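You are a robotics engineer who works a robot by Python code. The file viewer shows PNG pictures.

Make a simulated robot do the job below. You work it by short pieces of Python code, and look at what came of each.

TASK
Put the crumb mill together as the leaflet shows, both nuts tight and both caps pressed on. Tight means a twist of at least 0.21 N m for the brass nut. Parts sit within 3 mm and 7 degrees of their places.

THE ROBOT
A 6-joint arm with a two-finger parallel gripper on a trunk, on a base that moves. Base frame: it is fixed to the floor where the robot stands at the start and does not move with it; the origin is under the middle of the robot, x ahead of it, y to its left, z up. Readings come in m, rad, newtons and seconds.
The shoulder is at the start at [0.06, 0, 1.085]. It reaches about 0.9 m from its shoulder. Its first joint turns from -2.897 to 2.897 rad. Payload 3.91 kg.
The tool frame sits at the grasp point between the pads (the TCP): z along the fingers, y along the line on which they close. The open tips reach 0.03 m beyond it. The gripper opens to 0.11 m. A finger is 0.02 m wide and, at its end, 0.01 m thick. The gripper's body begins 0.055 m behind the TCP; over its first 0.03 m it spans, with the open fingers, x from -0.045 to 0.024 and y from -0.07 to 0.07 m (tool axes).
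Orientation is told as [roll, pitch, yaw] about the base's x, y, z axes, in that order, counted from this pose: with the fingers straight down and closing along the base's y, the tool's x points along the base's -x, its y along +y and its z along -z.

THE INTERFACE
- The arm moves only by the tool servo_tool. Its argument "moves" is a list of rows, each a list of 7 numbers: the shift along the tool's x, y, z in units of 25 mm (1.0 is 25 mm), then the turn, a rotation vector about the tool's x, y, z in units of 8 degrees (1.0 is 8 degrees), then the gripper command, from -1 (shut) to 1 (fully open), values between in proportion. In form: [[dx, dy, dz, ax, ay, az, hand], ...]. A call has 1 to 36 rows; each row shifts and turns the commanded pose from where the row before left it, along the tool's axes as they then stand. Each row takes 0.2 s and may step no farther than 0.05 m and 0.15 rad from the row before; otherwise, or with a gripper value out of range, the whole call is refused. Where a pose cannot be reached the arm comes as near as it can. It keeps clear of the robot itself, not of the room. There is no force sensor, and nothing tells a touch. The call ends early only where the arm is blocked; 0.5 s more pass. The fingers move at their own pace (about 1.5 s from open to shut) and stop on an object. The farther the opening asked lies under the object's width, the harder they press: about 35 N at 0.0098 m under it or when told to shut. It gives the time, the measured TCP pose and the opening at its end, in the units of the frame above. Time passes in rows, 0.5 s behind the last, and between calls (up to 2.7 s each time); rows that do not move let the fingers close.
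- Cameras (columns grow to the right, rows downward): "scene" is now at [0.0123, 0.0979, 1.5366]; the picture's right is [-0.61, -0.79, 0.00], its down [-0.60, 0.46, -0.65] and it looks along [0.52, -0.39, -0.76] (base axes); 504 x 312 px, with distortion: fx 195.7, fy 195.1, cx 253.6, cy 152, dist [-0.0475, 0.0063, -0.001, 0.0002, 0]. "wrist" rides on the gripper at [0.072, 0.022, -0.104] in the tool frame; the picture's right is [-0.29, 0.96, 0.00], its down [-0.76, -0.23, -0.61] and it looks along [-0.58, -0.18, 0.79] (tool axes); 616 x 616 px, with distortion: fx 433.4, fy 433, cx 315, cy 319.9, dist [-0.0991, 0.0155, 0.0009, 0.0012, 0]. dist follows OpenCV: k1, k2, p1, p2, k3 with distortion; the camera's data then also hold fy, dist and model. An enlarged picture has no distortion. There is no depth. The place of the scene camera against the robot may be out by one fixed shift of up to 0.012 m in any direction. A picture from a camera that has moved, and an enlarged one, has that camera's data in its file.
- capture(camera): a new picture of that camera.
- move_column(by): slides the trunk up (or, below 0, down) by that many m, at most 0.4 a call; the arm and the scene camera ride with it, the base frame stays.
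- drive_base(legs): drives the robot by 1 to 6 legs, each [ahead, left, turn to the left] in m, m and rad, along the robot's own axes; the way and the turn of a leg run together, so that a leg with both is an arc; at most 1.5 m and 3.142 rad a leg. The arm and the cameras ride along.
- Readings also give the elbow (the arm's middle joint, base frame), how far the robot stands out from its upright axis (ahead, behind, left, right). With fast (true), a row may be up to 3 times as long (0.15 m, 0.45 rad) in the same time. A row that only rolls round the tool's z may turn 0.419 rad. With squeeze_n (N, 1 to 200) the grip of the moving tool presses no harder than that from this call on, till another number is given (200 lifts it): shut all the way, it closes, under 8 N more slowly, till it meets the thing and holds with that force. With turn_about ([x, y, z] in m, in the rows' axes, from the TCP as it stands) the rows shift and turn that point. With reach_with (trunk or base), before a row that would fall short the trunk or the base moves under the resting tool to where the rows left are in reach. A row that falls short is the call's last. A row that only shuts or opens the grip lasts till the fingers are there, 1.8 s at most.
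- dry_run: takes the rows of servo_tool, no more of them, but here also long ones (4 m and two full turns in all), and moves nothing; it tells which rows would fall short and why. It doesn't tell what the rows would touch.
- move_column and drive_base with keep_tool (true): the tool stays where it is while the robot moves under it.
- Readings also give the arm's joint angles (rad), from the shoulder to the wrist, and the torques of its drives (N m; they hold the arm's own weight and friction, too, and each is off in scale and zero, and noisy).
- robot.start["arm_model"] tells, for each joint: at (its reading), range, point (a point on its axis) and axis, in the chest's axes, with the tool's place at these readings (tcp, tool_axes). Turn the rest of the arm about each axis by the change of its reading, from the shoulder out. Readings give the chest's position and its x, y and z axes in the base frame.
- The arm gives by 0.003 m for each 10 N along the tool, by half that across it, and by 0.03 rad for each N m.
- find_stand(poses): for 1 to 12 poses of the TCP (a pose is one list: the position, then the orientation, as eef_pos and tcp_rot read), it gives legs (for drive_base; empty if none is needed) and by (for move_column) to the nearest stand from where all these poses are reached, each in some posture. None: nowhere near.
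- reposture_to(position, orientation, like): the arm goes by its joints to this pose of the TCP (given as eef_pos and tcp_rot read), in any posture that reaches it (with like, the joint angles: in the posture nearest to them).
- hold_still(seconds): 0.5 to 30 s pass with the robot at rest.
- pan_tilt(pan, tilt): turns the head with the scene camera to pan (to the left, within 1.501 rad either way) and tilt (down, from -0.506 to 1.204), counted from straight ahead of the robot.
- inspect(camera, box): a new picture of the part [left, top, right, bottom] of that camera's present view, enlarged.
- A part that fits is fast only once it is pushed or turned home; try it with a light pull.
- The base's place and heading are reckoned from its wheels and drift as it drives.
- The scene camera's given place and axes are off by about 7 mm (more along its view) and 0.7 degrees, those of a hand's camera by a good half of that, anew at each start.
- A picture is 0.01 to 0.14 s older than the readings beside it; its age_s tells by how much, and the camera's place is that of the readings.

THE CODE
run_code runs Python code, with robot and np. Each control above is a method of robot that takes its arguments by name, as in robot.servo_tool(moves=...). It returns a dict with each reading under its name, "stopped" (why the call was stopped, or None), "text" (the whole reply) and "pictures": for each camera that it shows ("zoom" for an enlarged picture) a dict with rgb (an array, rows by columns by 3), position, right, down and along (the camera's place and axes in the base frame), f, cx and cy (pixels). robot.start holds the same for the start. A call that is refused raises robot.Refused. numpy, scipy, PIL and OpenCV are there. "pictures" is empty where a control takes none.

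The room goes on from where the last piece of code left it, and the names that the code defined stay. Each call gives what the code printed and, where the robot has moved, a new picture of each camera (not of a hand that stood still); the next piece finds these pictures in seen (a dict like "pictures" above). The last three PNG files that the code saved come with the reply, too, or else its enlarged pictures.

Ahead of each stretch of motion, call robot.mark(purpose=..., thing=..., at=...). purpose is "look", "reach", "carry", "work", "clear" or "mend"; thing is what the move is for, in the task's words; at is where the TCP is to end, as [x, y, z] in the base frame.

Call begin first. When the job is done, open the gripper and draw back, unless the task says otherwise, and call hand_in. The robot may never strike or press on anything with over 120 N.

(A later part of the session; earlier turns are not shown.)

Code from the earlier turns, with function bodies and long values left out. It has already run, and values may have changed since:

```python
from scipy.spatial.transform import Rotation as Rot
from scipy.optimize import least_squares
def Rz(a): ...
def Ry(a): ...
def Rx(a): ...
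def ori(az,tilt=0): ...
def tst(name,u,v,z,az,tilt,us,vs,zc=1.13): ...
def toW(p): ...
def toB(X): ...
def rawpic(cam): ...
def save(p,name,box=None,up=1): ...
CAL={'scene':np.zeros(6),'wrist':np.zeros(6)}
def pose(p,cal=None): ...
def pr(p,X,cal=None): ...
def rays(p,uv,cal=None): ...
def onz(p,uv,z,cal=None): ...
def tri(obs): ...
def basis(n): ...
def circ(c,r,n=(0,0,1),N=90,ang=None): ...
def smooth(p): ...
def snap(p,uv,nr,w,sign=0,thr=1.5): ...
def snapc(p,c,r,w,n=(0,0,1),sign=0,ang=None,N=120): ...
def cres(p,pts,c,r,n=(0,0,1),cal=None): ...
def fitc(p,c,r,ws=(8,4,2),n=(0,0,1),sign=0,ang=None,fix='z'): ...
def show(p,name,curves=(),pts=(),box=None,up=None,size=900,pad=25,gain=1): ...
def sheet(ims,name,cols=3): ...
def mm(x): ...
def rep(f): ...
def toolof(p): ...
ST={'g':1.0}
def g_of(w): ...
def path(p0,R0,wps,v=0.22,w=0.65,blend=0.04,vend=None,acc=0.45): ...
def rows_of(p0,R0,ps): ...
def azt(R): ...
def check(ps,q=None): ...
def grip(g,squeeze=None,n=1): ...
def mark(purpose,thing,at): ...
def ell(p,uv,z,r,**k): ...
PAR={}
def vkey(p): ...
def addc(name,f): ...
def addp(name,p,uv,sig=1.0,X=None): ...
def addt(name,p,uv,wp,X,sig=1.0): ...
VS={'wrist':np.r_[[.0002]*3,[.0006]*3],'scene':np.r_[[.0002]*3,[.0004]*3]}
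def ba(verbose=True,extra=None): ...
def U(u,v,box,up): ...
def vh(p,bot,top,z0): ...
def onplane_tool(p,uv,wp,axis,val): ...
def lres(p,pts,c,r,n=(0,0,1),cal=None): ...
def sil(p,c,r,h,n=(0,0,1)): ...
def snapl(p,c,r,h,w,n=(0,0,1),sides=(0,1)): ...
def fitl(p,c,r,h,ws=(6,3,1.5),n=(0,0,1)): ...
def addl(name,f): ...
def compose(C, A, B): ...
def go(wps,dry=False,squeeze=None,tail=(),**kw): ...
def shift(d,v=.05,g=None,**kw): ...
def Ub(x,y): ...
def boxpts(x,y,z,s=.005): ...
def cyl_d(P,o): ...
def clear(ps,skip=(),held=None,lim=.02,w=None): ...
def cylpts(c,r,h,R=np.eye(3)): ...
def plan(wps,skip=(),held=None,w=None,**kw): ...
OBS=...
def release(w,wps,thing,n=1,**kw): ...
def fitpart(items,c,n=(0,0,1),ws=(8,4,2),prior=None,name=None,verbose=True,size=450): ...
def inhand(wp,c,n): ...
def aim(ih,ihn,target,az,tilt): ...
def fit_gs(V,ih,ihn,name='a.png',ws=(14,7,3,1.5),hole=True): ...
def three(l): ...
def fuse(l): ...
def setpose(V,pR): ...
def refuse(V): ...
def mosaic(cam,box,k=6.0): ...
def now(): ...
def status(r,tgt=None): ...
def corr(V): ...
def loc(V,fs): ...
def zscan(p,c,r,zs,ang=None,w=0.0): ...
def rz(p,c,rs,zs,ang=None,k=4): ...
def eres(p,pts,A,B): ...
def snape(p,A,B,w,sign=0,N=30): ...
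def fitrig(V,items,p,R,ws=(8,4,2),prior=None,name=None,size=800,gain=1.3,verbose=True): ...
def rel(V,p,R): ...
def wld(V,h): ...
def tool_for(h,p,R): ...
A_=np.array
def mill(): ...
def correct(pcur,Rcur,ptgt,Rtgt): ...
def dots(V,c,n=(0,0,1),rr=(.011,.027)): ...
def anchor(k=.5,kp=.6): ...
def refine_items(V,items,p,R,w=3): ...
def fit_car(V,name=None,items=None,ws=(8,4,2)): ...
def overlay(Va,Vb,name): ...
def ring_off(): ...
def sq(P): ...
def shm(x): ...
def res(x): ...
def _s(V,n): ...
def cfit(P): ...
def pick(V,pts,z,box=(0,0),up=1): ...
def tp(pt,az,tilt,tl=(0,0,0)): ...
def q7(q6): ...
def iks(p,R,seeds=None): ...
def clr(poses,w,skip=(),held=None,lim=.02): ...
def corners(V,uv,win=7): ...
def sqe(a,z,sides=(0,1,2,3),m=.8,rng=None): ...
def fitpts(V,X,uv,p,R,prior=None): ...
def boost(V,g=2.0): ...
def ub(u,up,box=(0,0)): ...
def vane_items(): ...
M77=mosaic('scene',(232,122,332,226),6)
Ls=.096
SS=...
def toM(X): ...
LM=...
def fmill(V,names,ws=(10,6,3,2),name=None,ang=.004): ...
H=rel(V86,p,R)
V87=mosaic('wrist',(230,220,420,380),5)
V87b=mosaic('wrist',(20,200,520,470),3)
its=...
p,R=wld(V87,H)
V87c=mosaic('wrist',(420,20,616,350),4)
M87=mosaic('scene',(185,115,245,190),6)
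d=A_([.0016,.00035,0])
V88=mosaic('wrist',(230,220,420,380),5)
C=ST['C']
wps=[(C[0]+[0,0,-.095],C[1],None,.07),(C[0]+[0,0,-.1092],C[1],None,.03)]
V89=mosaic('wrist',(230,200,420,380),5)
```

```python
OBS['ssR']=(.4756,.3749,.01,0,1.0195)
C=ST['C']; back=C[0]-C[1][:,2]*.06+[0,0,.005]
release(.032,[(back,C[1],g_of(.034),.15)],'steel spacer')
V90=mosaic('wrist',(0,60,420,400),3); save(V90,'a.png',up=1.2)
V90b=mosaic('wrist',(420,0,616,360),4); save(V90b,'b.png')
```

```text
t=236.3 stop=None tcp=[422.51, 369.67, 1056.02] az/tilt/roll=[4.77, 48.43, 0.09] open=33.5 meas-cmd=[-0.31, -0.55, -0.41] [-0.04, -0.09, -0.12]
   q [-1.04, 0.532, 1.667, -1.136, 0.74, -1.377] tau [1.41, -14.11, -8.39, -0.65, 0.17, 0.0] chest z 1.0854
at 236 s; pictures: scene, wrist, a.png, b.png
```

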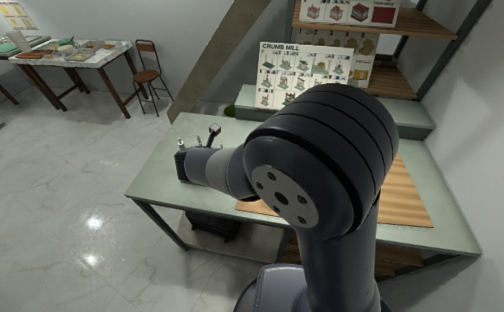

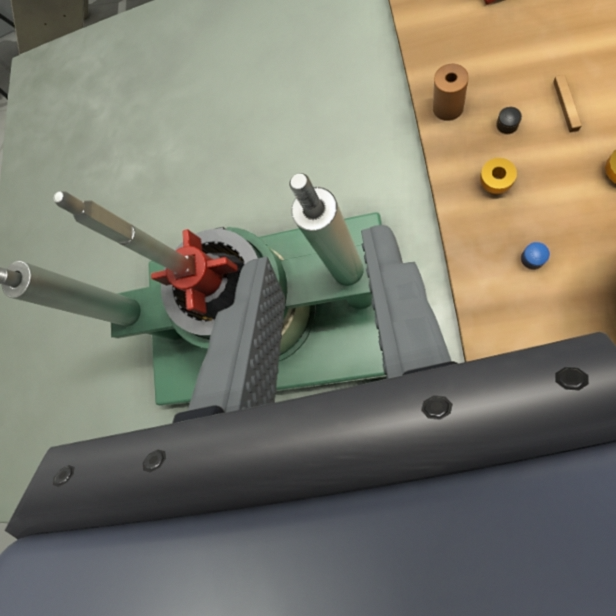

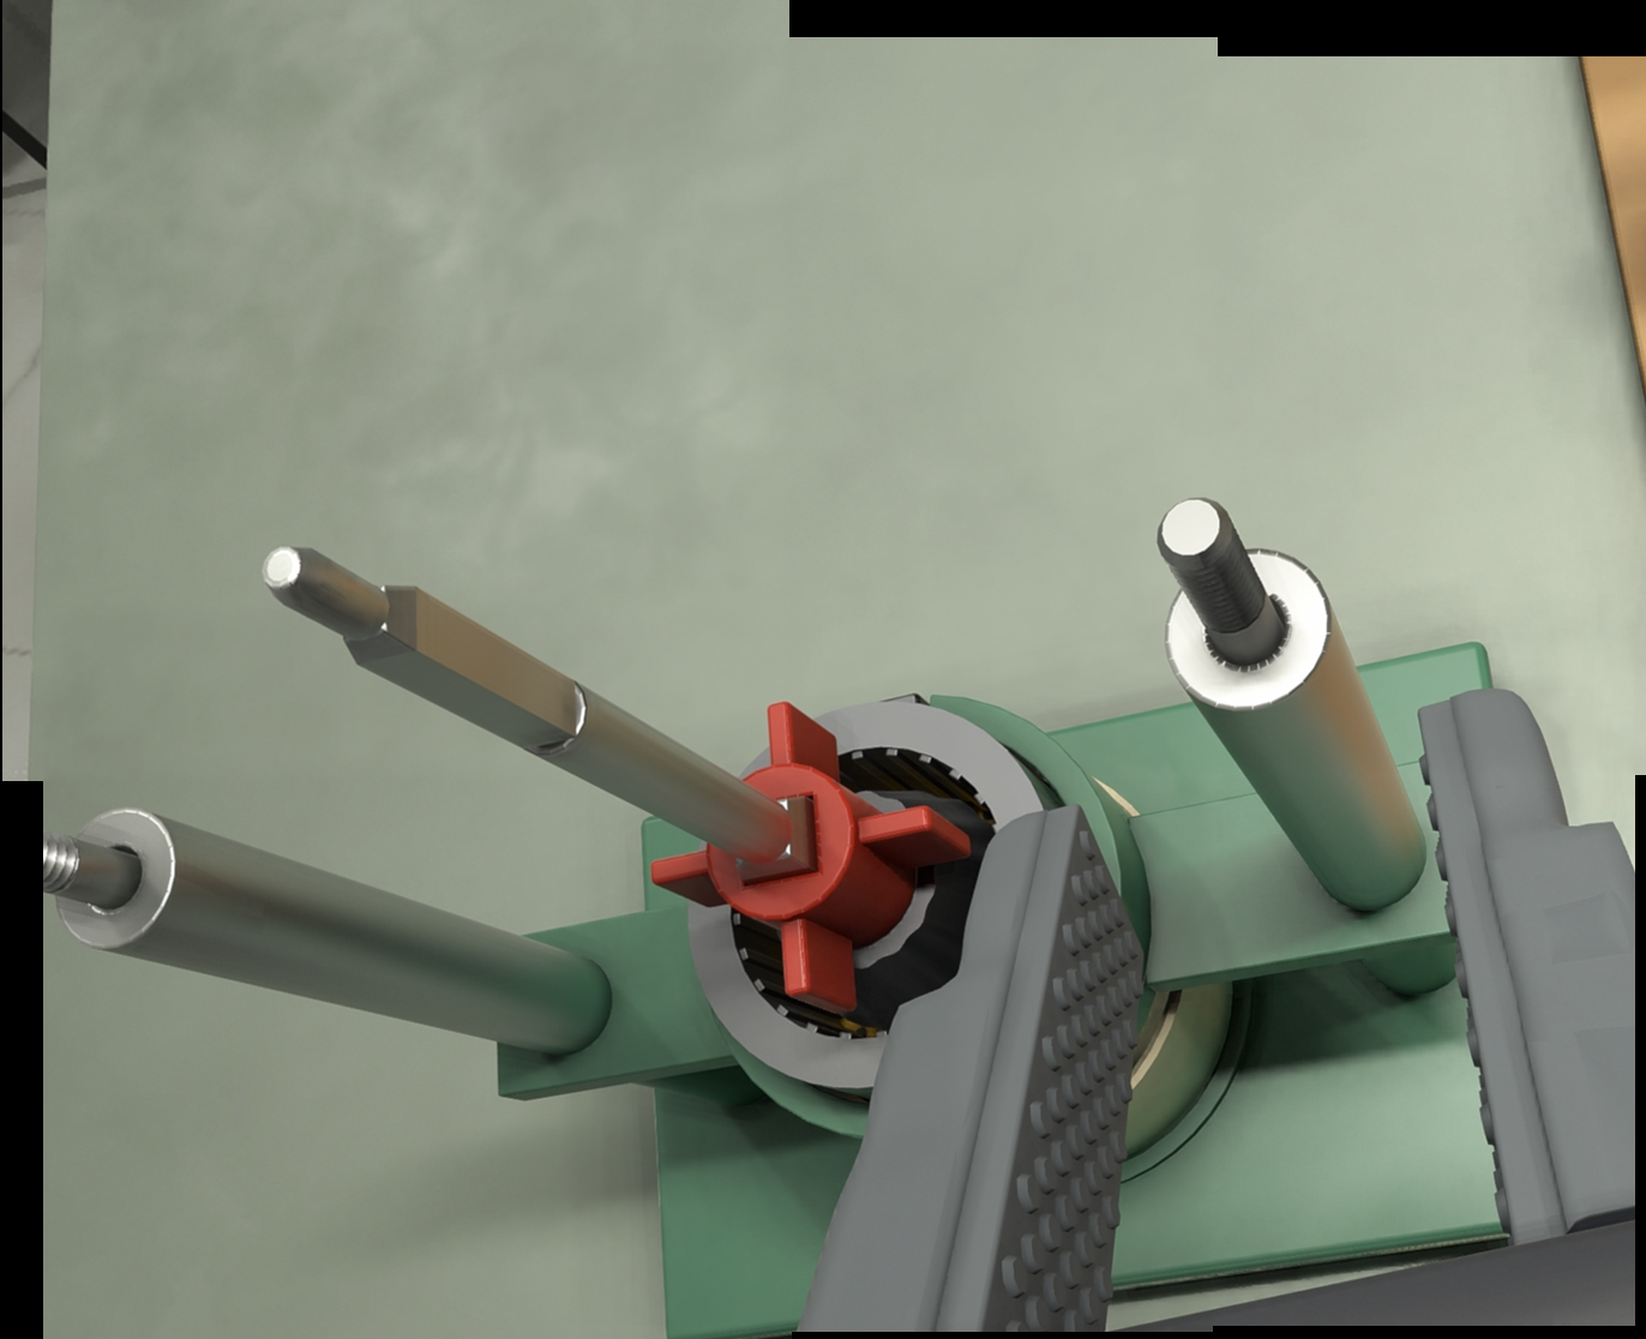

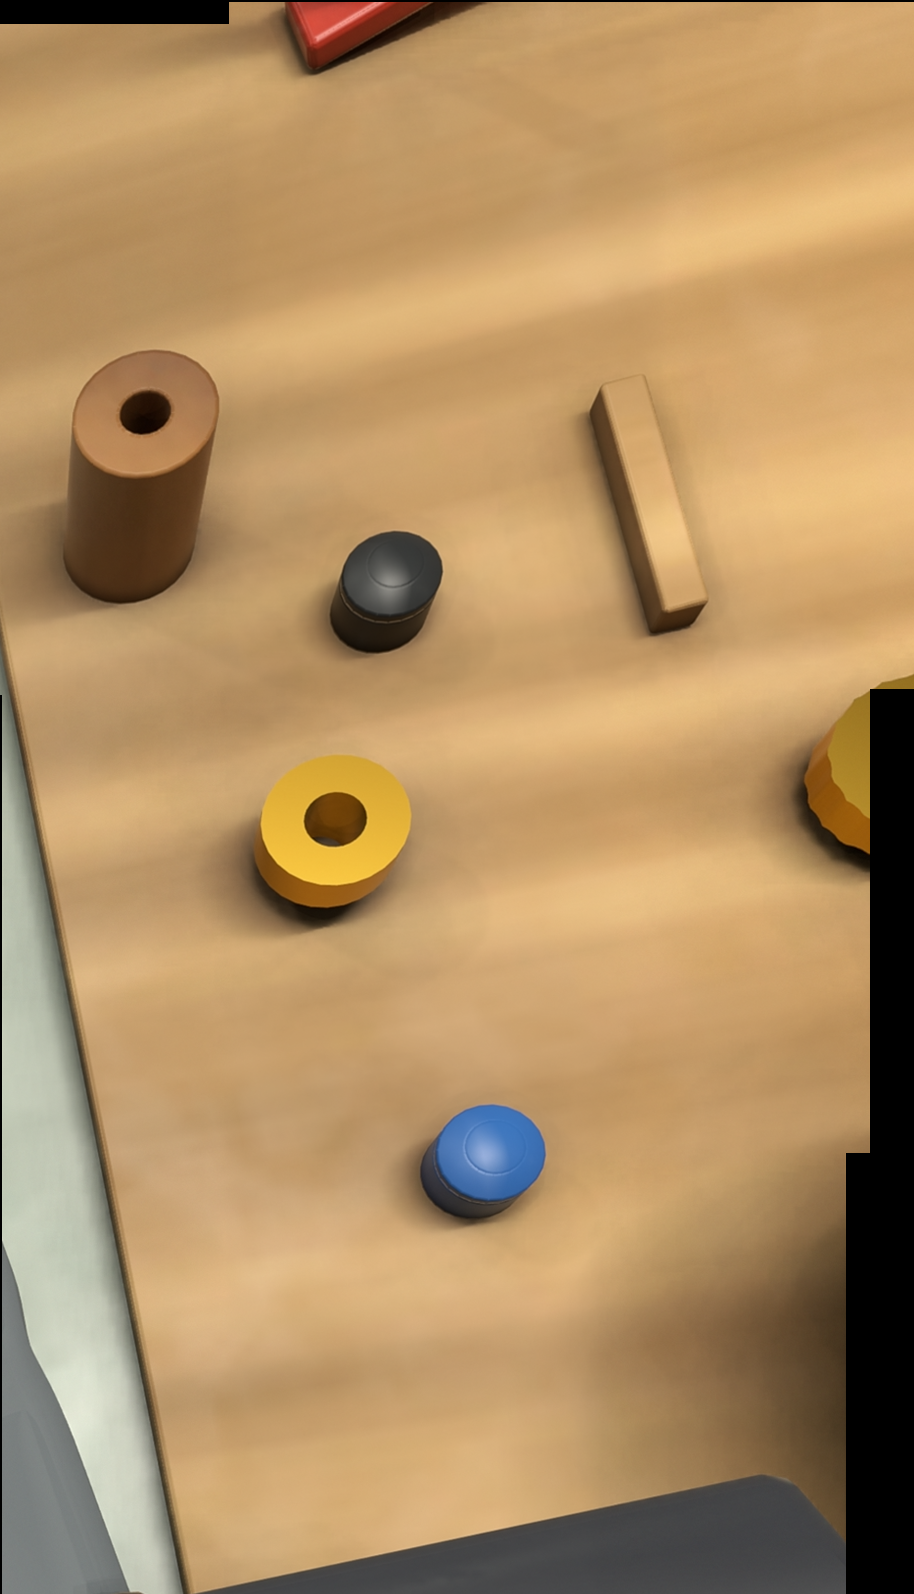

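```python
fm,Dm=fmill(V90,['tipR',('c',LM['ring'][1],.03305,0,np.r_[np.linspace(100,180,30),np.linspace(300,355,30)]),('e',A_([-.01579,-.08,0]),A_([-.01579,-.042,0]),0),('e',A_([.01579,-.055,0]),A_([.01579,-.04,0]),0),('e',A_([.01579,.094,0]),A_([.01579,.06,0]),0)],ang=.002)
for nm,u in (('R',(1248,629)),('L',(117,879))):
    f_=fitc(V90,onz(V90,ub(u,1.2),1.018),.01003,ws=(4,2),fix='r'); print(nm,mm(f_['c']))
    rod=fm(PAR['tip'+nm][:3]); o_,d_=rays(V90,pr(V90,f_['c']))[:2] if False else (None,None)
    for z in (1.017,1.019,1.021): print('  ',z,mm(onz(V90,pr(V90,f_['c'])[0],z)-rod))
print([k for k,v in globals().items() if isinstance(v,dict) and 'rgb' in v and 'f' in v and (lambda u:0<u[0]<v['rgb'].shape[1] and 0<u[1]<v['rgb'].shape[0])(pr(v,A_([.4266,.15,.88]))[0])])
```

```text
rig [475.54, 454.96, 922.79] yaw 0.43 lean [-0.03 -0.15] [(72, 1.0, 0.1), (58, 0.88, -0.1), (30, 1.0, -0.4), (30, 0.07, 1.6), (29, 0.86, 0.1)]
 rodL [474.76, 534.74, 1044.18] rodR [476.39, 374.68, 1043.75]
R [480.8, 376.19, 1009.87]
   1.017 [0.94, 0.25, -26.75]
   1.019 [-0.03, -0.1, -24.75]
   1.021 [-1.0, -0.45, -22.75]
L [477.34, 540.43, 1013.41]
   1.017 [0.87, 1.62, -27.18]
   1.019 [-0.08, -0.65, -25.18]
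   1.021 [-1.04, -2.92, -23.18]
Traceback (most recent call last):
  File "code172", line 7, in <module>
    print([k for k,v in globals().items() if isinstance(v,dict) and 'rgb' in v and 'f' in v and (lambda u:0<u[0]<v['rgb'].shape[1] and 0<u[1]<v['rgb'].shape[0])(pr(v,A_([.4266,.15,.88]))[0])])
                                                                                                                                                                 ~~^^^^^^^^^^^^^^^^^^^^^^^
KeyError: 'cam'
at 236 s; pictures: none, as the robot has not moved
```

```python
def sees(X):
    out=[]
    for k,v in list(globals().items()):
        if isinstance(v,dict) and 'rgb' in v and 'cam' in v and 'f' in v:
            u=pr(v,A_(X))[0]
            if 0<u[0]<v['rgb'].shape[1] and 0<u[1]<v['rgb'].shape[0] and (A_(X)-v['position'])@v['along']>0: out.append((k,v['cam'],mm(v['position'])))
    return out
for s in sees([.4266,.15,.88]): print(s)
```

```text
('M1', 'scene', [30.78, 170.57, 1538.0])
('M11', 'scene', [32.26, 171.13, 1537.9])
('M18', 'scene', [32.39, 170.79, 1537.9])
('M77', 'scene', [32.47, 170.74, 1537.9])
at 236 s; pictures: none, as the robot has not moved
```

```python
fb=fitc(M77,onz(M77,ub((668,1050),2.4),.845),.033,ws=(6,3,2),ang=np.linspace(-75,75,40)); print('bottom inner',mm(fb['c']),fb['r'])
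for z in (.895,.9,.905):
    fo=fitc(M77,onz(M77,ub((686,953),2.4),z),.059,ws=(3,2)); print(z,mm(fo['c']),fo['r'])
save(M77,'a.png',box=(175,300,395,510),up=7)
```

```text
bottom inner [424.67, 151.56, 845.0] 0.03540130017093401
0.895 [431.26, 150.97, 895.0] 0.05959257979526181
0.9 [428.15, 151.15, 900.0] 0.05913456255856763
0.905 [426.84, 151.54, 905.0] 0.06019571701422941
at 236 s; pictures: a.png
```

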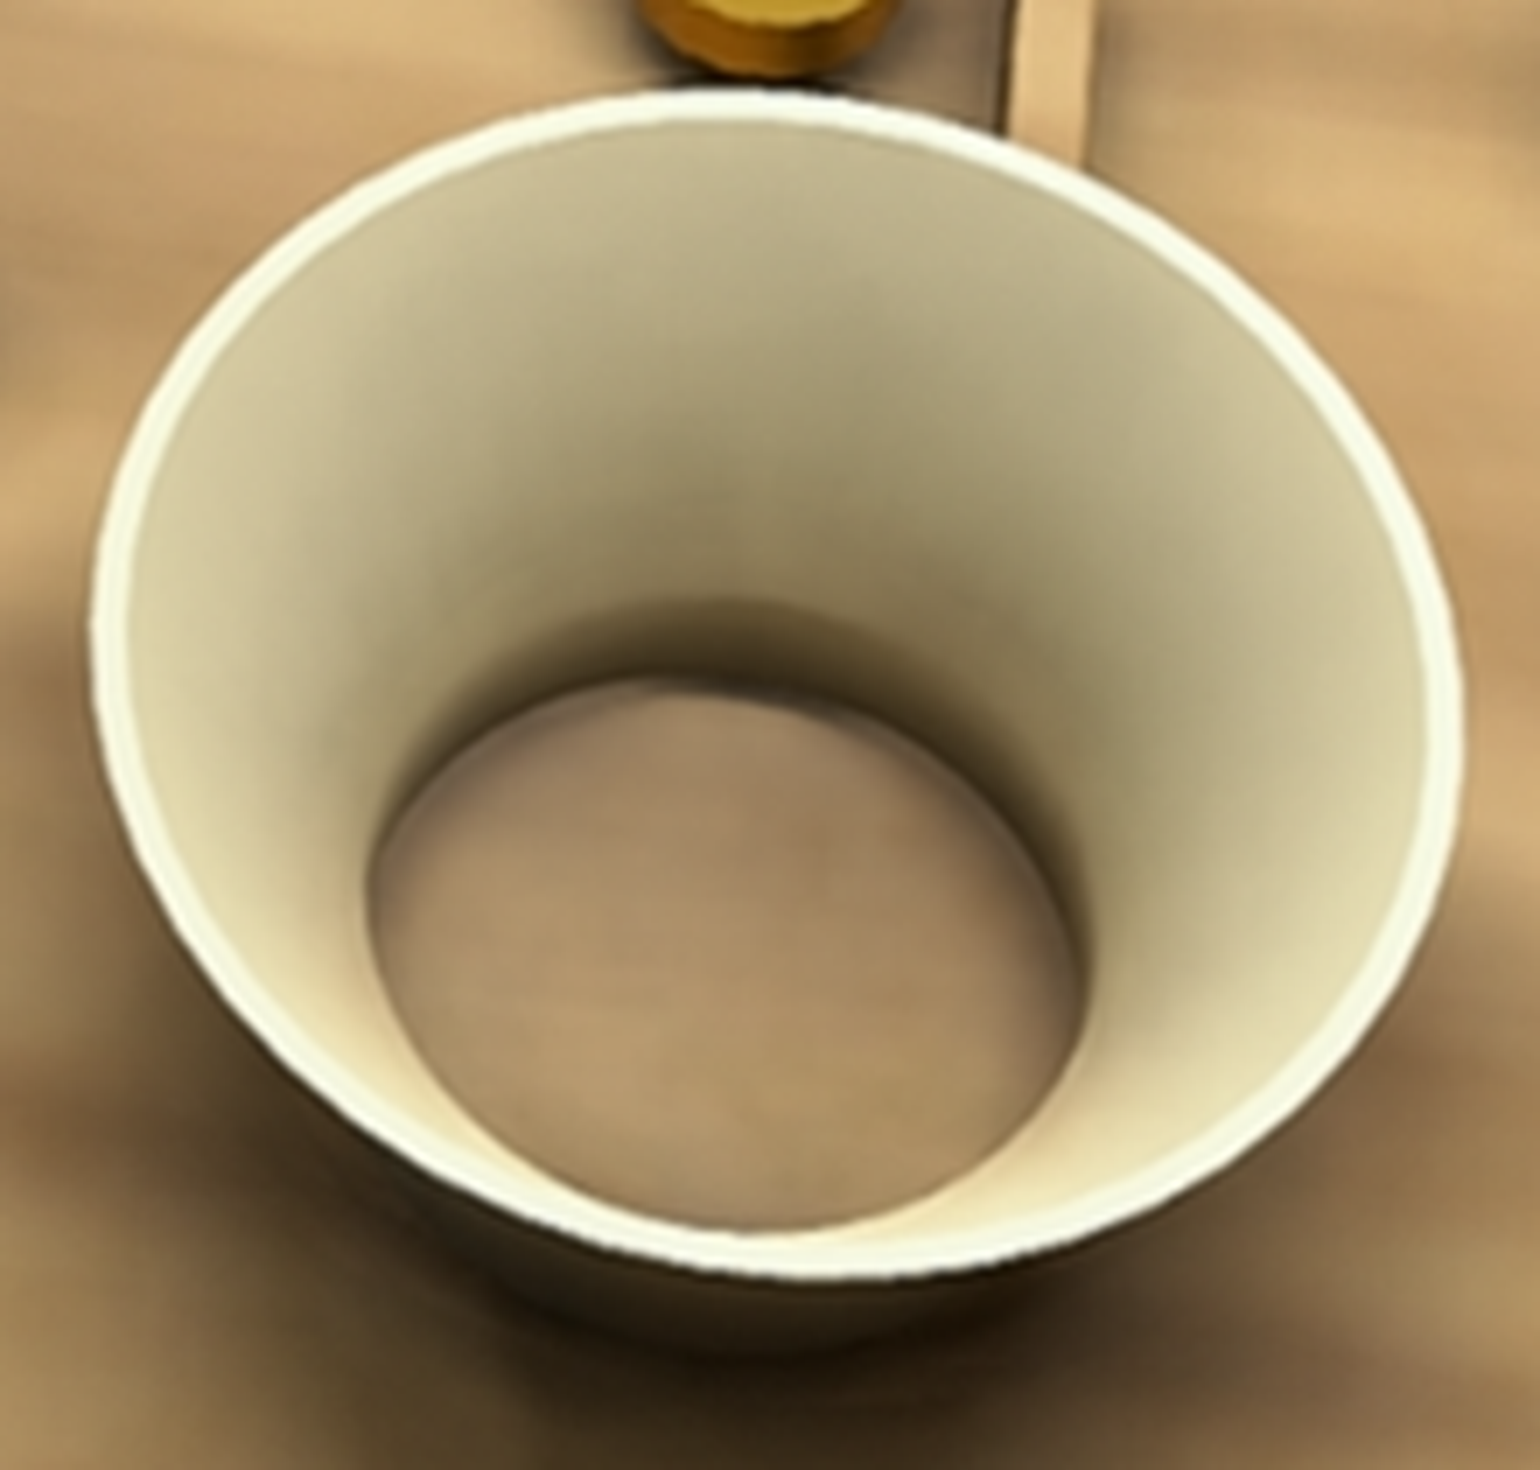

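```python
bx=(175,300)
rimo=[(740,86),(500,128),(280,248),(140,420),(90,630),(140,860),(330,1105),(600,1250),(850,1283),(1100,1235),(1330,1075),(1445,860),(1466,720),(1400,470),(1250,280),(1010,138)]
rimi=[(740,120),(500,163),(290,282),(165,445),(127,640),(170,840),(345,1080),(610,1215),(1330,1020),(1427,740),(1370,490),(1230,305),(1000,170)]
junc=[(730,594),(600,612),(500,668),(850,622),(950,682),(366,900),(400,1010),(480,1125),(600,1203),(740,1233),(900,1205),(1020,1118),(1090,990)]
bot=[(660,676),(560,700),(450,772),(390,850),(780,685),(900,735),(1000,820),(1065,915)]
cb,rb=pick(M77,bot,.845,bx,7)
for z in (.855,.86,.865): pick(M77,junc,z,bx,7)
for z in (.895,.9,.905): pick(M77,rimo,z,bx,7); pick(M77,rimi,z,bx,7)
print(mm(onz(M77,ub((750,1358),7,bx),.845)))
```

```text
[427.02, 151.03, 845.0] 33.56 0.24
[430.03, 151.32, 855.0] 33.24 0.39
[427.12, 151.44, 860.0] 33.0 0.38
[424.2, 151.56, 865.0] 32.75 0.38
[432.99, 151.04, 895.0] 61.3 0.34
[432.66, 151.03, 895.0] 58.01 0.31
[429.87, 151.17, 900.0] 60.82 0.34
[429.54, 151.16, 900.0] 57.56 0.3
[426.75, 151.3, 905.0] 60.34 0.34
[426.43, 151.29, 905.0] 57.11 0.3
[390.23, 144.36, 845.0]
at 236 s; pictures: none, as the robot has not moved
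```

```python
al=np.radians(27.9)
def hop_tool(base,phi,back=0.0,eng=.022):
    u=A_([np.cos(np.radians(phi)),np.sin(np.radians(phi)),0]); ez=A_([0,0,1.])
    z=-np.sin(al)*u-np.cos(al)*ez; y=-np.cos(al)*u+np.sin(al)*ez; R=np.c_[np.cross(y,z),y,z]
    rim=A_(base)+.0587*u+.06*ez
    return rim+y*(.00045+.0003)-z*(.03-eng+back),R
hb=A_([.4270,.1512,.845]); hm=A_([.4752,.4551,.9398])
for phi in (320,330,340,350):
    print(phi,'pick',iks(*hop_tool(hb,phi))[:1],'seat',iks(*hop_tool(hm,phi))[:1],'above',iks(*hop_tool(hm+[0,0,.15],phi))[:1])
    clr([hop_tool(hm+[0,0,.15],phi),hop_tool(hm,phi),hop_tool(hm,phi,.05)],.02,lim=.035)
```

```text
320 pick [array([-0.1 ,  0.88,  1.43, -2.77, -1.21,  2.17])] seat [array([-0.58,  1.12,  0.61,  0.47,  1.56, -0.33])] above [array([-0.58,  1.09,  0.22,  0.5 ,  1.94, -0.13])]
clearance mm: {'redM/finger': (8.8, 0.71), 'shaft/body': (24.3, 0.71), 'shaft/finger': (24.3, 0.35), 'ringM/finger': (31.0, 0.71), 'coneM/finger': (32.0, 0.71)}
330 pick [array([-0.14,  0.91,  1.35, -2.83, -1.28,  2.09])] seat [array([-0.6 ,  1.23,  0.4 ,  0.44,  1.73, -0.43])] above []
clearance mm: {'redM/finger': (8.9, 0.71), 'shaft/body': (24.3, 0.71), 'shaft/finger': (24.4, 0.35), 'ringM/finger': (31.0, 0.71), 'coneM/finger': (32.0, 0.71)}
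340 pick [array([-0.19,  0.94,  1.29,  0.25,  1.34, -1.15])] seat [array([-0.62,  1.4 ,  0.05,  0.43,  1.95, -0.5 ])] above []
clearance mm: {'redM/finger': (8.9, 0.71), 'shaft/body': (24.3, 0.71), 'shaft/finger': (24.4, 0.35), 'ringM/finger': (31.0, 0.71), 'coneM/finger': (32.0, 0.71)}
350 pick [array([-0.23,  0.97,  1.24,  0.19,  1.39, -1.24])] seat [] above []
clearance mm: {'redM/finger': (9.0, 0.71), 'shaft/body': (24.4, 0.71), 'shaft/finger': (24.4, 0.35), 'ringM/finger': (31.0, 0.71), 'coneM/finger': (32.0, 0.71)}
at 236 s; pictures: none, as the robot has not moved
```

```python
for phi in (295,305,312):
    print(phi,'pick',iks(*hop_tool(hb,phi))[:2],'seat',iks(*hop_tool(hm,phi))[:1],'above',iks(*hop_tool(hm+[0,0,.15],phi))[:1])
    clr([hop_tool(hm+[0,0,.15],phi),hop_tool(hm,phi),hop_tool(hm,phi,.05)],.016,lim=.035)
phi=308
pg,Rg=hop_tool(hb,phi)
anchor(kp=.5)
wps=[(A_([.42,.30,1.08]),ori(335,35),g_of(.03)),(hop_tool(hb,phi,.09)[0]+[-.01,.02,.01],Rot.from_matrix(Rz(20)@Rg).as_matrix(),g_of(.026)),(hop_tool(hb,phi,.06)[0],Rg,g_of(.024)),(hop_tool(hb,phi,.028)[0],Rg,g_of(.024),.08)]
plan(wps,blend=.03)
```

```text
295 pick [array([-0.02,  0.78,  1.64,  0.53,  1.  , -0.78]), array([-0.02,  0.78,  1.64, -2.61, -1.  ,  2.37])] seat [array([-0.57,  0.91,  1.02,  0.52,  1.19, -0.05])] above [array([-0.57,  0.79,  0.77,  0.48,  1.52,  0.13])]
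clearance mm: {'redM/finger': (9.7, 0.71), 'ssR/finger': (13.0, 0.65), 'rodR/body': (15.0, 0.71), 'rodR/finger': (18.2, 0.71), 'shaft/body': (24.1, 0.71), 'shaft/finger': (25.9, 0.35), 'ringM/finger': (30.4, 0.71), 'coneM/finger': (32.0, 0.71), 'ssR/body': (34.4, 0.71)}
305 pick [array([-0.05,  0.82,  1.55, -2.68, -1.09,  2.29]), array([-0.05,  0.82,  1.55,  0.46,  1.09, -0.85])] seat [array([-0.57,  0.98,  0.87,  0.5 ,  1.34, -0.17])] above [array([-0.57,  0.89,  0.6 ,  0.49,  1.67,  0.01])]
clearance mm: {'redM/finger': (9.7, 0.71), 'rodR/body': (22.7, 0.71), 'shaft/body': (24.2, 0.71), 'ssR/finger': (25.2, 0.65), 'shaft/finger': (26.0, 0.35), 'ringM/finger': (30.4, 0.71), 'rodR/finger': (30.6, 0.71), 'coneM/finger': (32.0, 0.71)}
312 pick [array([-0.07,  0.85,  1.49, -2.72, -1.15,  2.24]), array([-0.07,  0.85,  1.49,  0.42,  1.15, -0.9 ])] seat [array([-0.57,  1.04,  0.76,  0.49,  1.44, -0.25])] above [array([-0.57,  0.97,  0.45,  0.49,  1.78, -0.07])]
clearance mm: {'redM/finger': (9.8, 0.71), 'shaft/body': (24.2, 0.71), 'shaft/finger': (26.0, 0.35), 'rodR/body': (29.8, 0.71), 'ringM/finger': (30.5, 0.71), 'coneM/finger': (32.0, 0.71), 'ssR/finger': (32.9, 0.71)}
27 rows
[[-1.04  0.53  1.66 -1.1   0.76 -1.39  0.    0.03]
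 [-1.01  0.5   1.62 -0.92  0.88 -1.43  0.    0.11]
 [-0.96  0.48  1.56 -0.74  1.04 -1.45  0.    0.09]
 [-0.89  0.49  1.52 -0.6   1.14 -1.41  0.    0.07]
 [-0.79  0.51  1.49 -0.46  1.19 -1.36  0.    0.07]
 [-0.68  0.54  1.46 -0.33  1.24 -1.31  0.    0.07]
 [-0.57  0.57  1.43 -0.2   1.29 -1.27  0.    0.06]
 [-0.45  0.6   1.41 -0.08  1.34 -1.22  0.    0.06]
 [-0.33  0.64  1.38  0.04  1.38 -1.16  0.    0.06]
 [-0.21  0.69  1.36  0.16  1.42 -1.1   0.    0.06]
 [-0.09  0.74  1.34  0.27  1.46 -1.03  0.    0.06]
 [-0.03  0.75  1.41  0.35  1.35 -0.91  0.    0.07]
 [-0.01  0.77  1.46  0.4   1.25 -0.85  0.    0.04]
 [-0.03  0.79  1.5   0.42  1.19 -0.86  0.    0.03]] max err/step 0.0 0.11
every row is in reach
clearance mm: {'hopper/finger': (11.2, 0.96)}
at 236 s; pictures: scene, wrist
```

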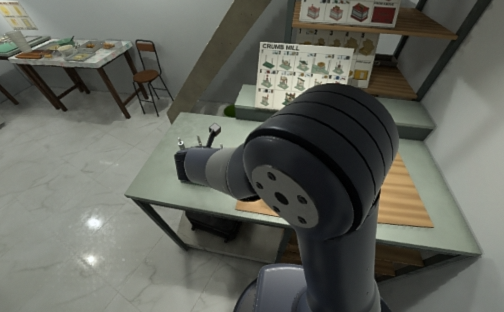

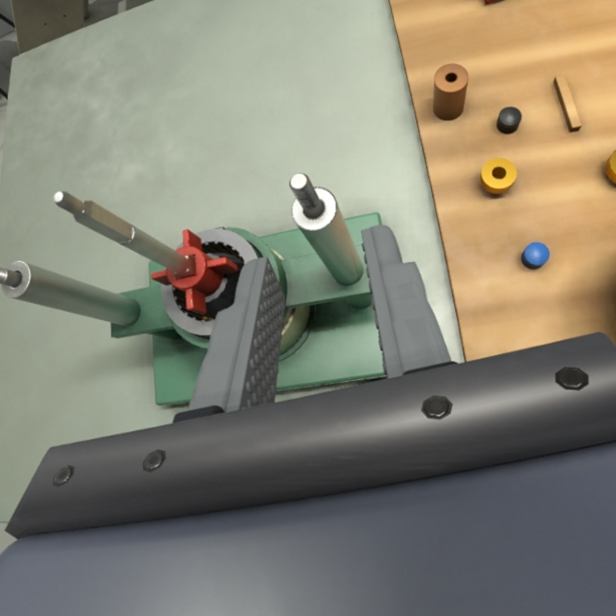

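```python
mark('reach','hopper',pg)
go(wps,blend=.03)
V91=mosaic('wrist',(180,0,560,400),3); save(V91,'a.png',up=1.2)
M91=mosaic('scene',(165,115,245,200),6); save(M91,'b.png',up=2)
```

```text
t=242.1 stop=None tcp=[473.91, 92.1, 937.59] az/tilt/roll=[218.13, 0.25, 27.91] open=24.5 meas-cmd=[0.81, -0.09, 0.43] [-0.12, 0.16, 0.24]
   q [-0.035, 0.792, 1.492, 0.417, 1.194, -0.853] tau [1.14, -17.65, -6.79, 0.29, 0.61, 0.03] chest z 1.0854
at 242 s; pictures: scene, wrist, a.png, b.png
```

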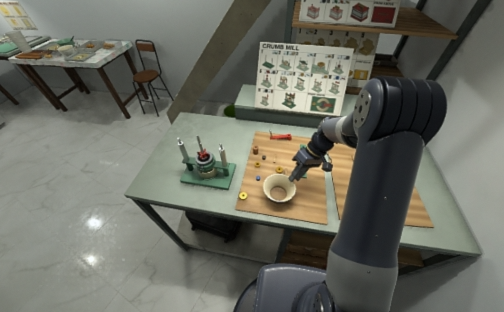

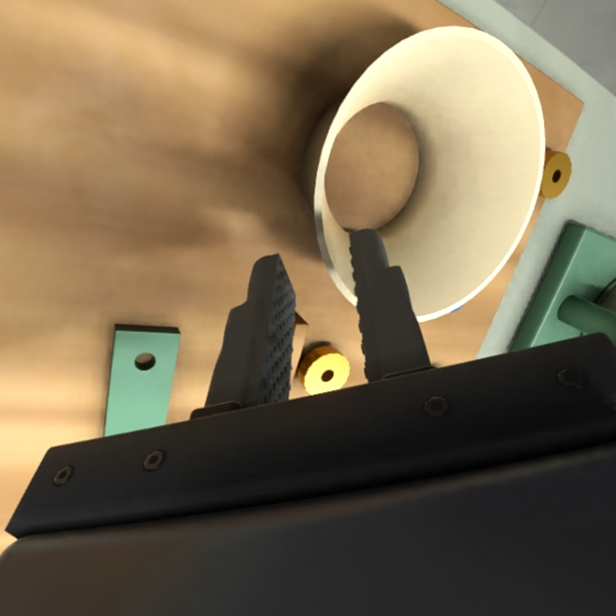

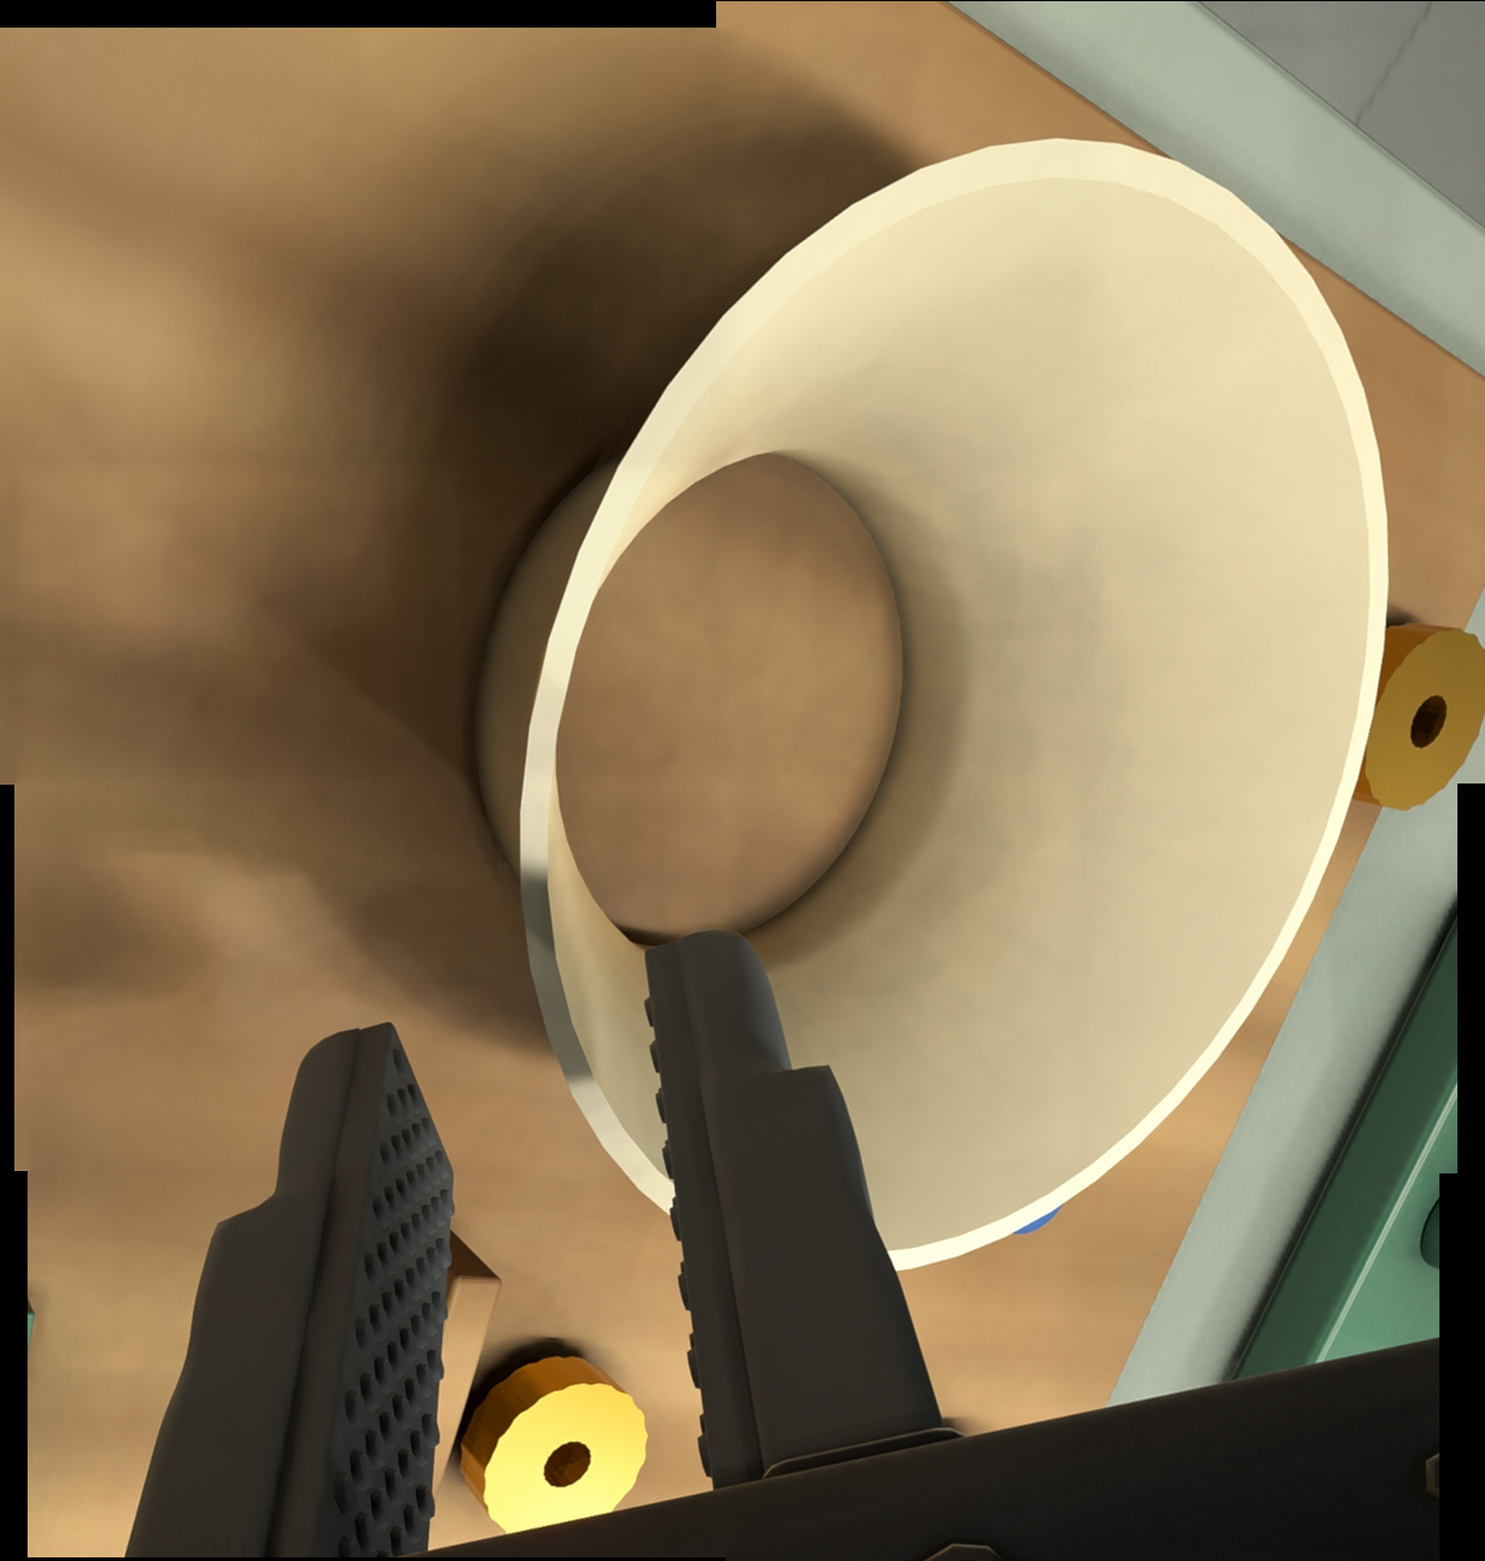

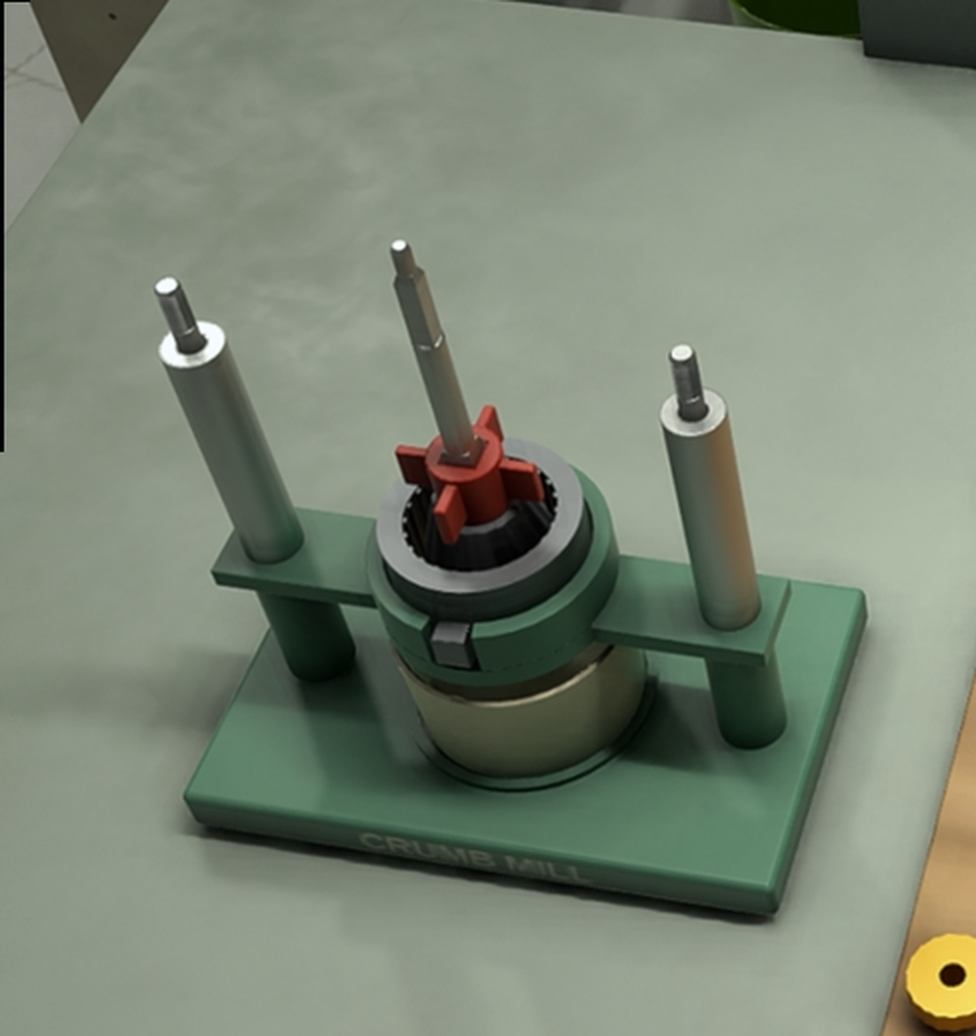

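```python
rimo=[(1058,138),(922,168),(787,253),(667,387),(580,549),(531,720),(520,880),(538,1015),(606,1152),(670,1213),(920,1269),(1050,1216),(1200,1095),(1300,930),(1365,760),(1389,560),(1364,388),(1310,277),(1230,189),(1120,143)]
rimi=[(1057,178),(932,203),(680,415),(600,590),(560,720),(548,870),(565,1000),(625,1130),(920,1248),(1050,1195),(1190,1075),(1283,925),(1347,755),(1368,560),(1345,400),(1290,295),(1215,218)]
boti=[(790,454),(835,483),(875,540),(900,620),(900,710),(875,800),(830,873),(780,915),(745,933),(640,943)]
boto=[(590,473),(545,520),(505,590),(482,670),(477,750),(490,820),(512,872)]
junf=[(935,530),(962,610),(968,690),(950,780),(915,860),(860,925),(800,960)]
junn=[(770,452),(720,468),(660,510),(615,565),(558,790),(575,865),(610,918)]
for z in (.902,.904,.906): print(z); pick(V91,rimo,z,up=1.2); pick(V91,rimi,z,up=1.2)
print('bottom'); pick(V91,boti,.845,up=1.2); pick(V91,boto,.845,up=1.2)
for z in (.857,.859,.861): print(z); pick(V91,junf+junn,z,up=1.2)
M91h=mosaic('scene',(255,165,305,210),6)
save(M91h,'a.png',up=3)
```

```text
0.902
[425.98, 157.13, 902.0] 62.21 0.42
[425.76, 156.81, 902.0] 58.88 0.34
0.904
[426.06, 155.2, 904.0] 61.33 0.41
[425.85, 154.88, 904.0] 58.05 0.33
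0.906
[426.15, 153.26, 906.0] 60.45 0.41
[425.94, 152.94, 906.0] 57.21 0.33
bottom
[425.87, 153.55, 845.0] 34.32 0.29
[425.76, 153.8, 845.0] 37.47 0.05
0.857
[425.91, 156.26, 857.0] 34.26 0.34
0.859
[425.98, 154.8, 859.0] 33.89 0.34
0.861
[426.05, 153.34, 861.0] 33.52 0.33
at 242 s; pictures: a.png
```

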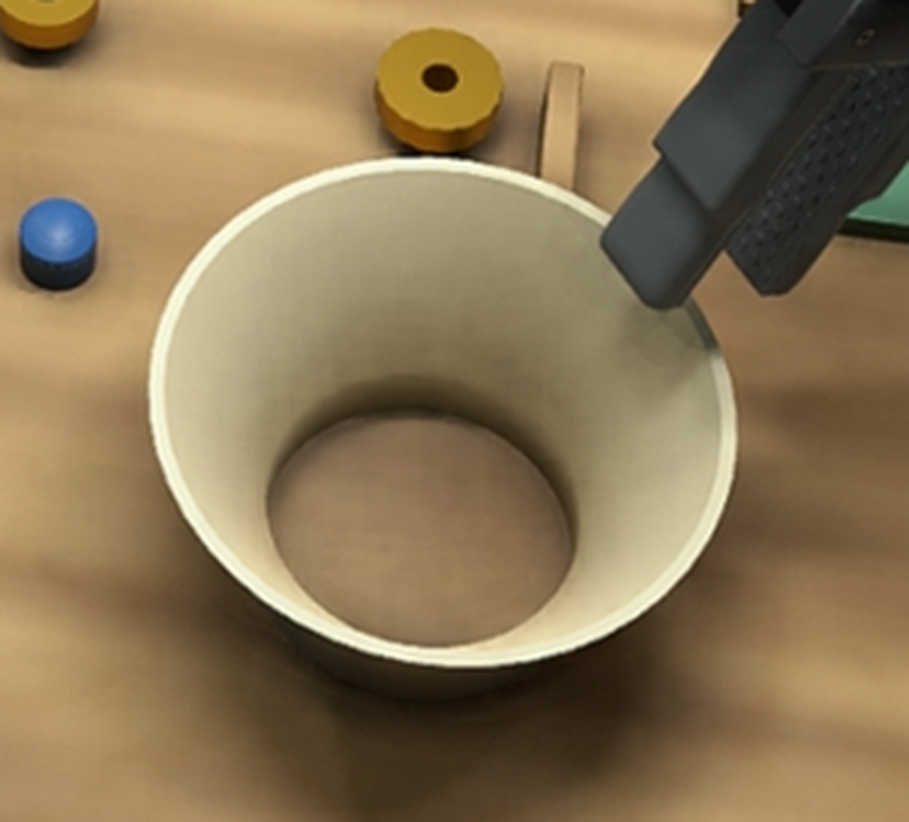

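```python
c0=A_([.4260,.1535]); 
def fc(V,c,z,r,ang=None,ws=(5,3,2)): 
    f_=fitc(V,np.r_[c,z],r,ws=ws,ang=ang); print(V['cam'],mm(f_['c']),round(f_['r']*1000,2),'rms',round(f_['rms'],2),round(f_['frac'],2)); return f_
F={}
F['ro']=fc(V91,c0,.9056,.0606,np.r_[np.linspace(-30,10,15),np.linspace(45,300,100)])
F['bi']=fc(V91,c0,.845,.0343,np.linspace(15,170,60))
F['bo']=fc(V91,c0,.845,.0375,np.linspace(230,300,30))
F['jn']=fc(V91,c0,.8607,.0336,np.r_[np.linspace(195,240,20),np.linspace(320,350,15)])
c1_=A_([.4270,.1512])
G={}
G['ro']=fc(M77,c1_,.905,.0603,ws=(2,1.5)); G['bi']=fc(M77,c1_,.845,.0336,np.linspace(-70,70,40),ws=(2,1.5)); G['jn']=fc(M77,c1_,.86,.033,np.linspace(100,260,40),ws=(2,1.5))
show(V91,'a.png',curves=[circ(f_['c'],f_['r']) for f_ in F.values()],pts=np.vstack([f_['pts'] for f_ in F.values()]),size=1400)
def hres(x):
    c=x[:2]; geo={'ro':(x[2],x[3]),'bi':(.845,x[4]),'bo':(.845,x[5]),'jn':(x[6],x[7])}
    cal={'wrist':CAL['wrist']+x[8:14],'scene':CAL['scene']+np.r_[x[14:17],0,0,0]}; out=[x[8:14]/VS['wrist'],x[14:17]/.0004]
    for D in (F,G):
        for k,f_ in D.items(): out.append(cres(f_['p'],f_['pts'],np.r_[c,geo[k][0]],geo[k][1],cal=cal)/(1.0 if D is F else .4)/np.sqrt(len(f_['pts'])/10))
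    return np.concatenate(out)
s=least_squares(hres,np.r_[c1_,.905,.0603,.034,.037,.86,.0335,np.zeros(9)],x_scale=1e-3,loss='soft_l1'); print((s.x*1000).round(2)); xh=s.x
```

```text
wrist [425.9, 153.25, 905.6] 60.3 rms 0.35 0.87
wrist [426.0, 153.39, 845.0] 33.97 rms 0.14 0.88
wrist [425.95, 153.95, 845.0] 37.68 rms 0.2 0.83
wrist [425.88, 154.3, 860.7] 34.13 rms 0.23 0.86
scene [426.84, 151.54, 905.0] 60.19 rms 0.12 1.0
scene [427.01, 151.5, 845.0] 33.5 rms 0.11 0.7
scene [427.96, 151.53, 860.0] 33.9 rms 0.06 1.0
[426.41 151.86 905.2   60.15  33.77  37.05 862.06  33.81  -1.29   0.04   0.2    0.2   -0.36   0.07  -0.34   0.2   -0.04]
at 242 s; pictures: a.png
```

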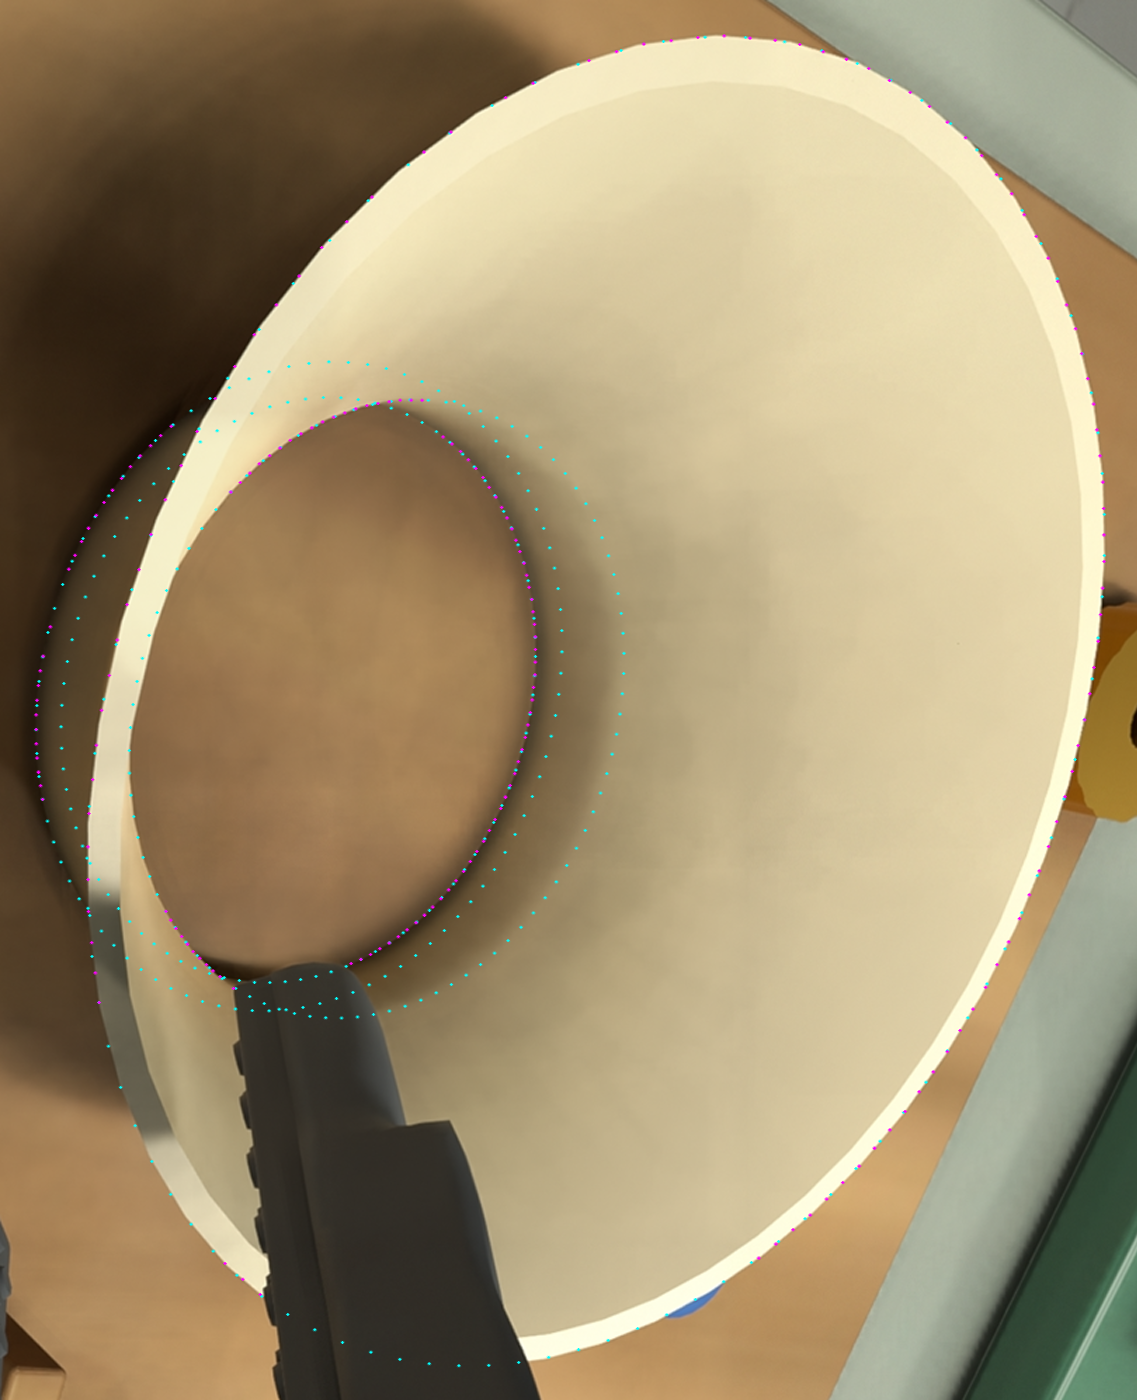

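```python
HOP=[('c',A_([0,0,.0602]),.06015,0,np.r_[np.linspace(-5,10,6),np.linspace(50,280,100)]),('c',A_([0,0,0.]),.0338,0,np.linspace(25,170,60)),('c',A_([0,0,0.]),.03705,0,np.linspace(230,290,30)),('c',A_([0,0,.0168]),.0338,0,np.linspace(195,235,20))]
ph,Rh=fitrig(V91,HOP,A_([.426,.1533,.845]),np.eye(3),ws=(5,3,2),prior=[.002]*3+[.004,.004,.0001])[:2]
tpos,tR=toolof(V91)
want=hop_tool(ph,phi)[0]+[0,0,.0002]; d=want-tpos; print(mm(d),mm(tR.T@d),np.degrees(Rot.from_matrix(tR.T@Rg).as_rotvec()).round(2))
C=ST['C']; dz=tR[:,2]*(d@tR[:,2])
go([(C[0]+d-dz*.8,C[1],g_of(.02),.05),(C[0]+d,C[1],g_of(.014),.05)],blend=.003)
V92=mosaic('wrist',(260,0,616,400),3)
ph,Rh=fitrig(V92,HOP,ph,np.eye(3),ws=(8,5,3,2),prior=[.002]*3+[.004,.004,.0001],name='a.png',size=1200)[:2]
print(mm(toolof(V92)[1].T@(hop_tool(ph,phi)[0]-toolof(V92)[0])))
```

```text
rig [425.98, 152.95, 845.74] yaw -0.00 lean [-0.09 -0.02] [(100, 1.0, -0.0), (56, 1.0, -0.0), (29, 0.9, 0.0), (20, 0.95, -0.1)]
[-9.89, 12.16, -24.24] [0.16, 2.51, 28.75] [ 0.01 -0.29  0.11]
t=243.3 stop=None tcp=[463.62, 104.71, 912.17] az/tilt/roll=[217.88, 0.11, 27.82] open=13.4 meas-cmd=[0.41, 0.36, -0.76] [-0.12, 0.02, -0.07]
   q [-0.063, 0.826, 1.536, 0.445, 1.112, -0.866] tau [0.76, -17.0, -5.63, 0.44, 0.48, -0.03] chest z 1.0853
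rig [425.29, 153.08, 845.19] yaw -0.00 lean [-0.04 -0.05] [(105, 0.96, -0.0), (56, 1.0, 0.0), (20, 0.8, 0.1), (20, 1.0, -0.0)]
[0.43, 0.14, -0.43]
at 243 s; pictures: scene, wrist, a.png
```

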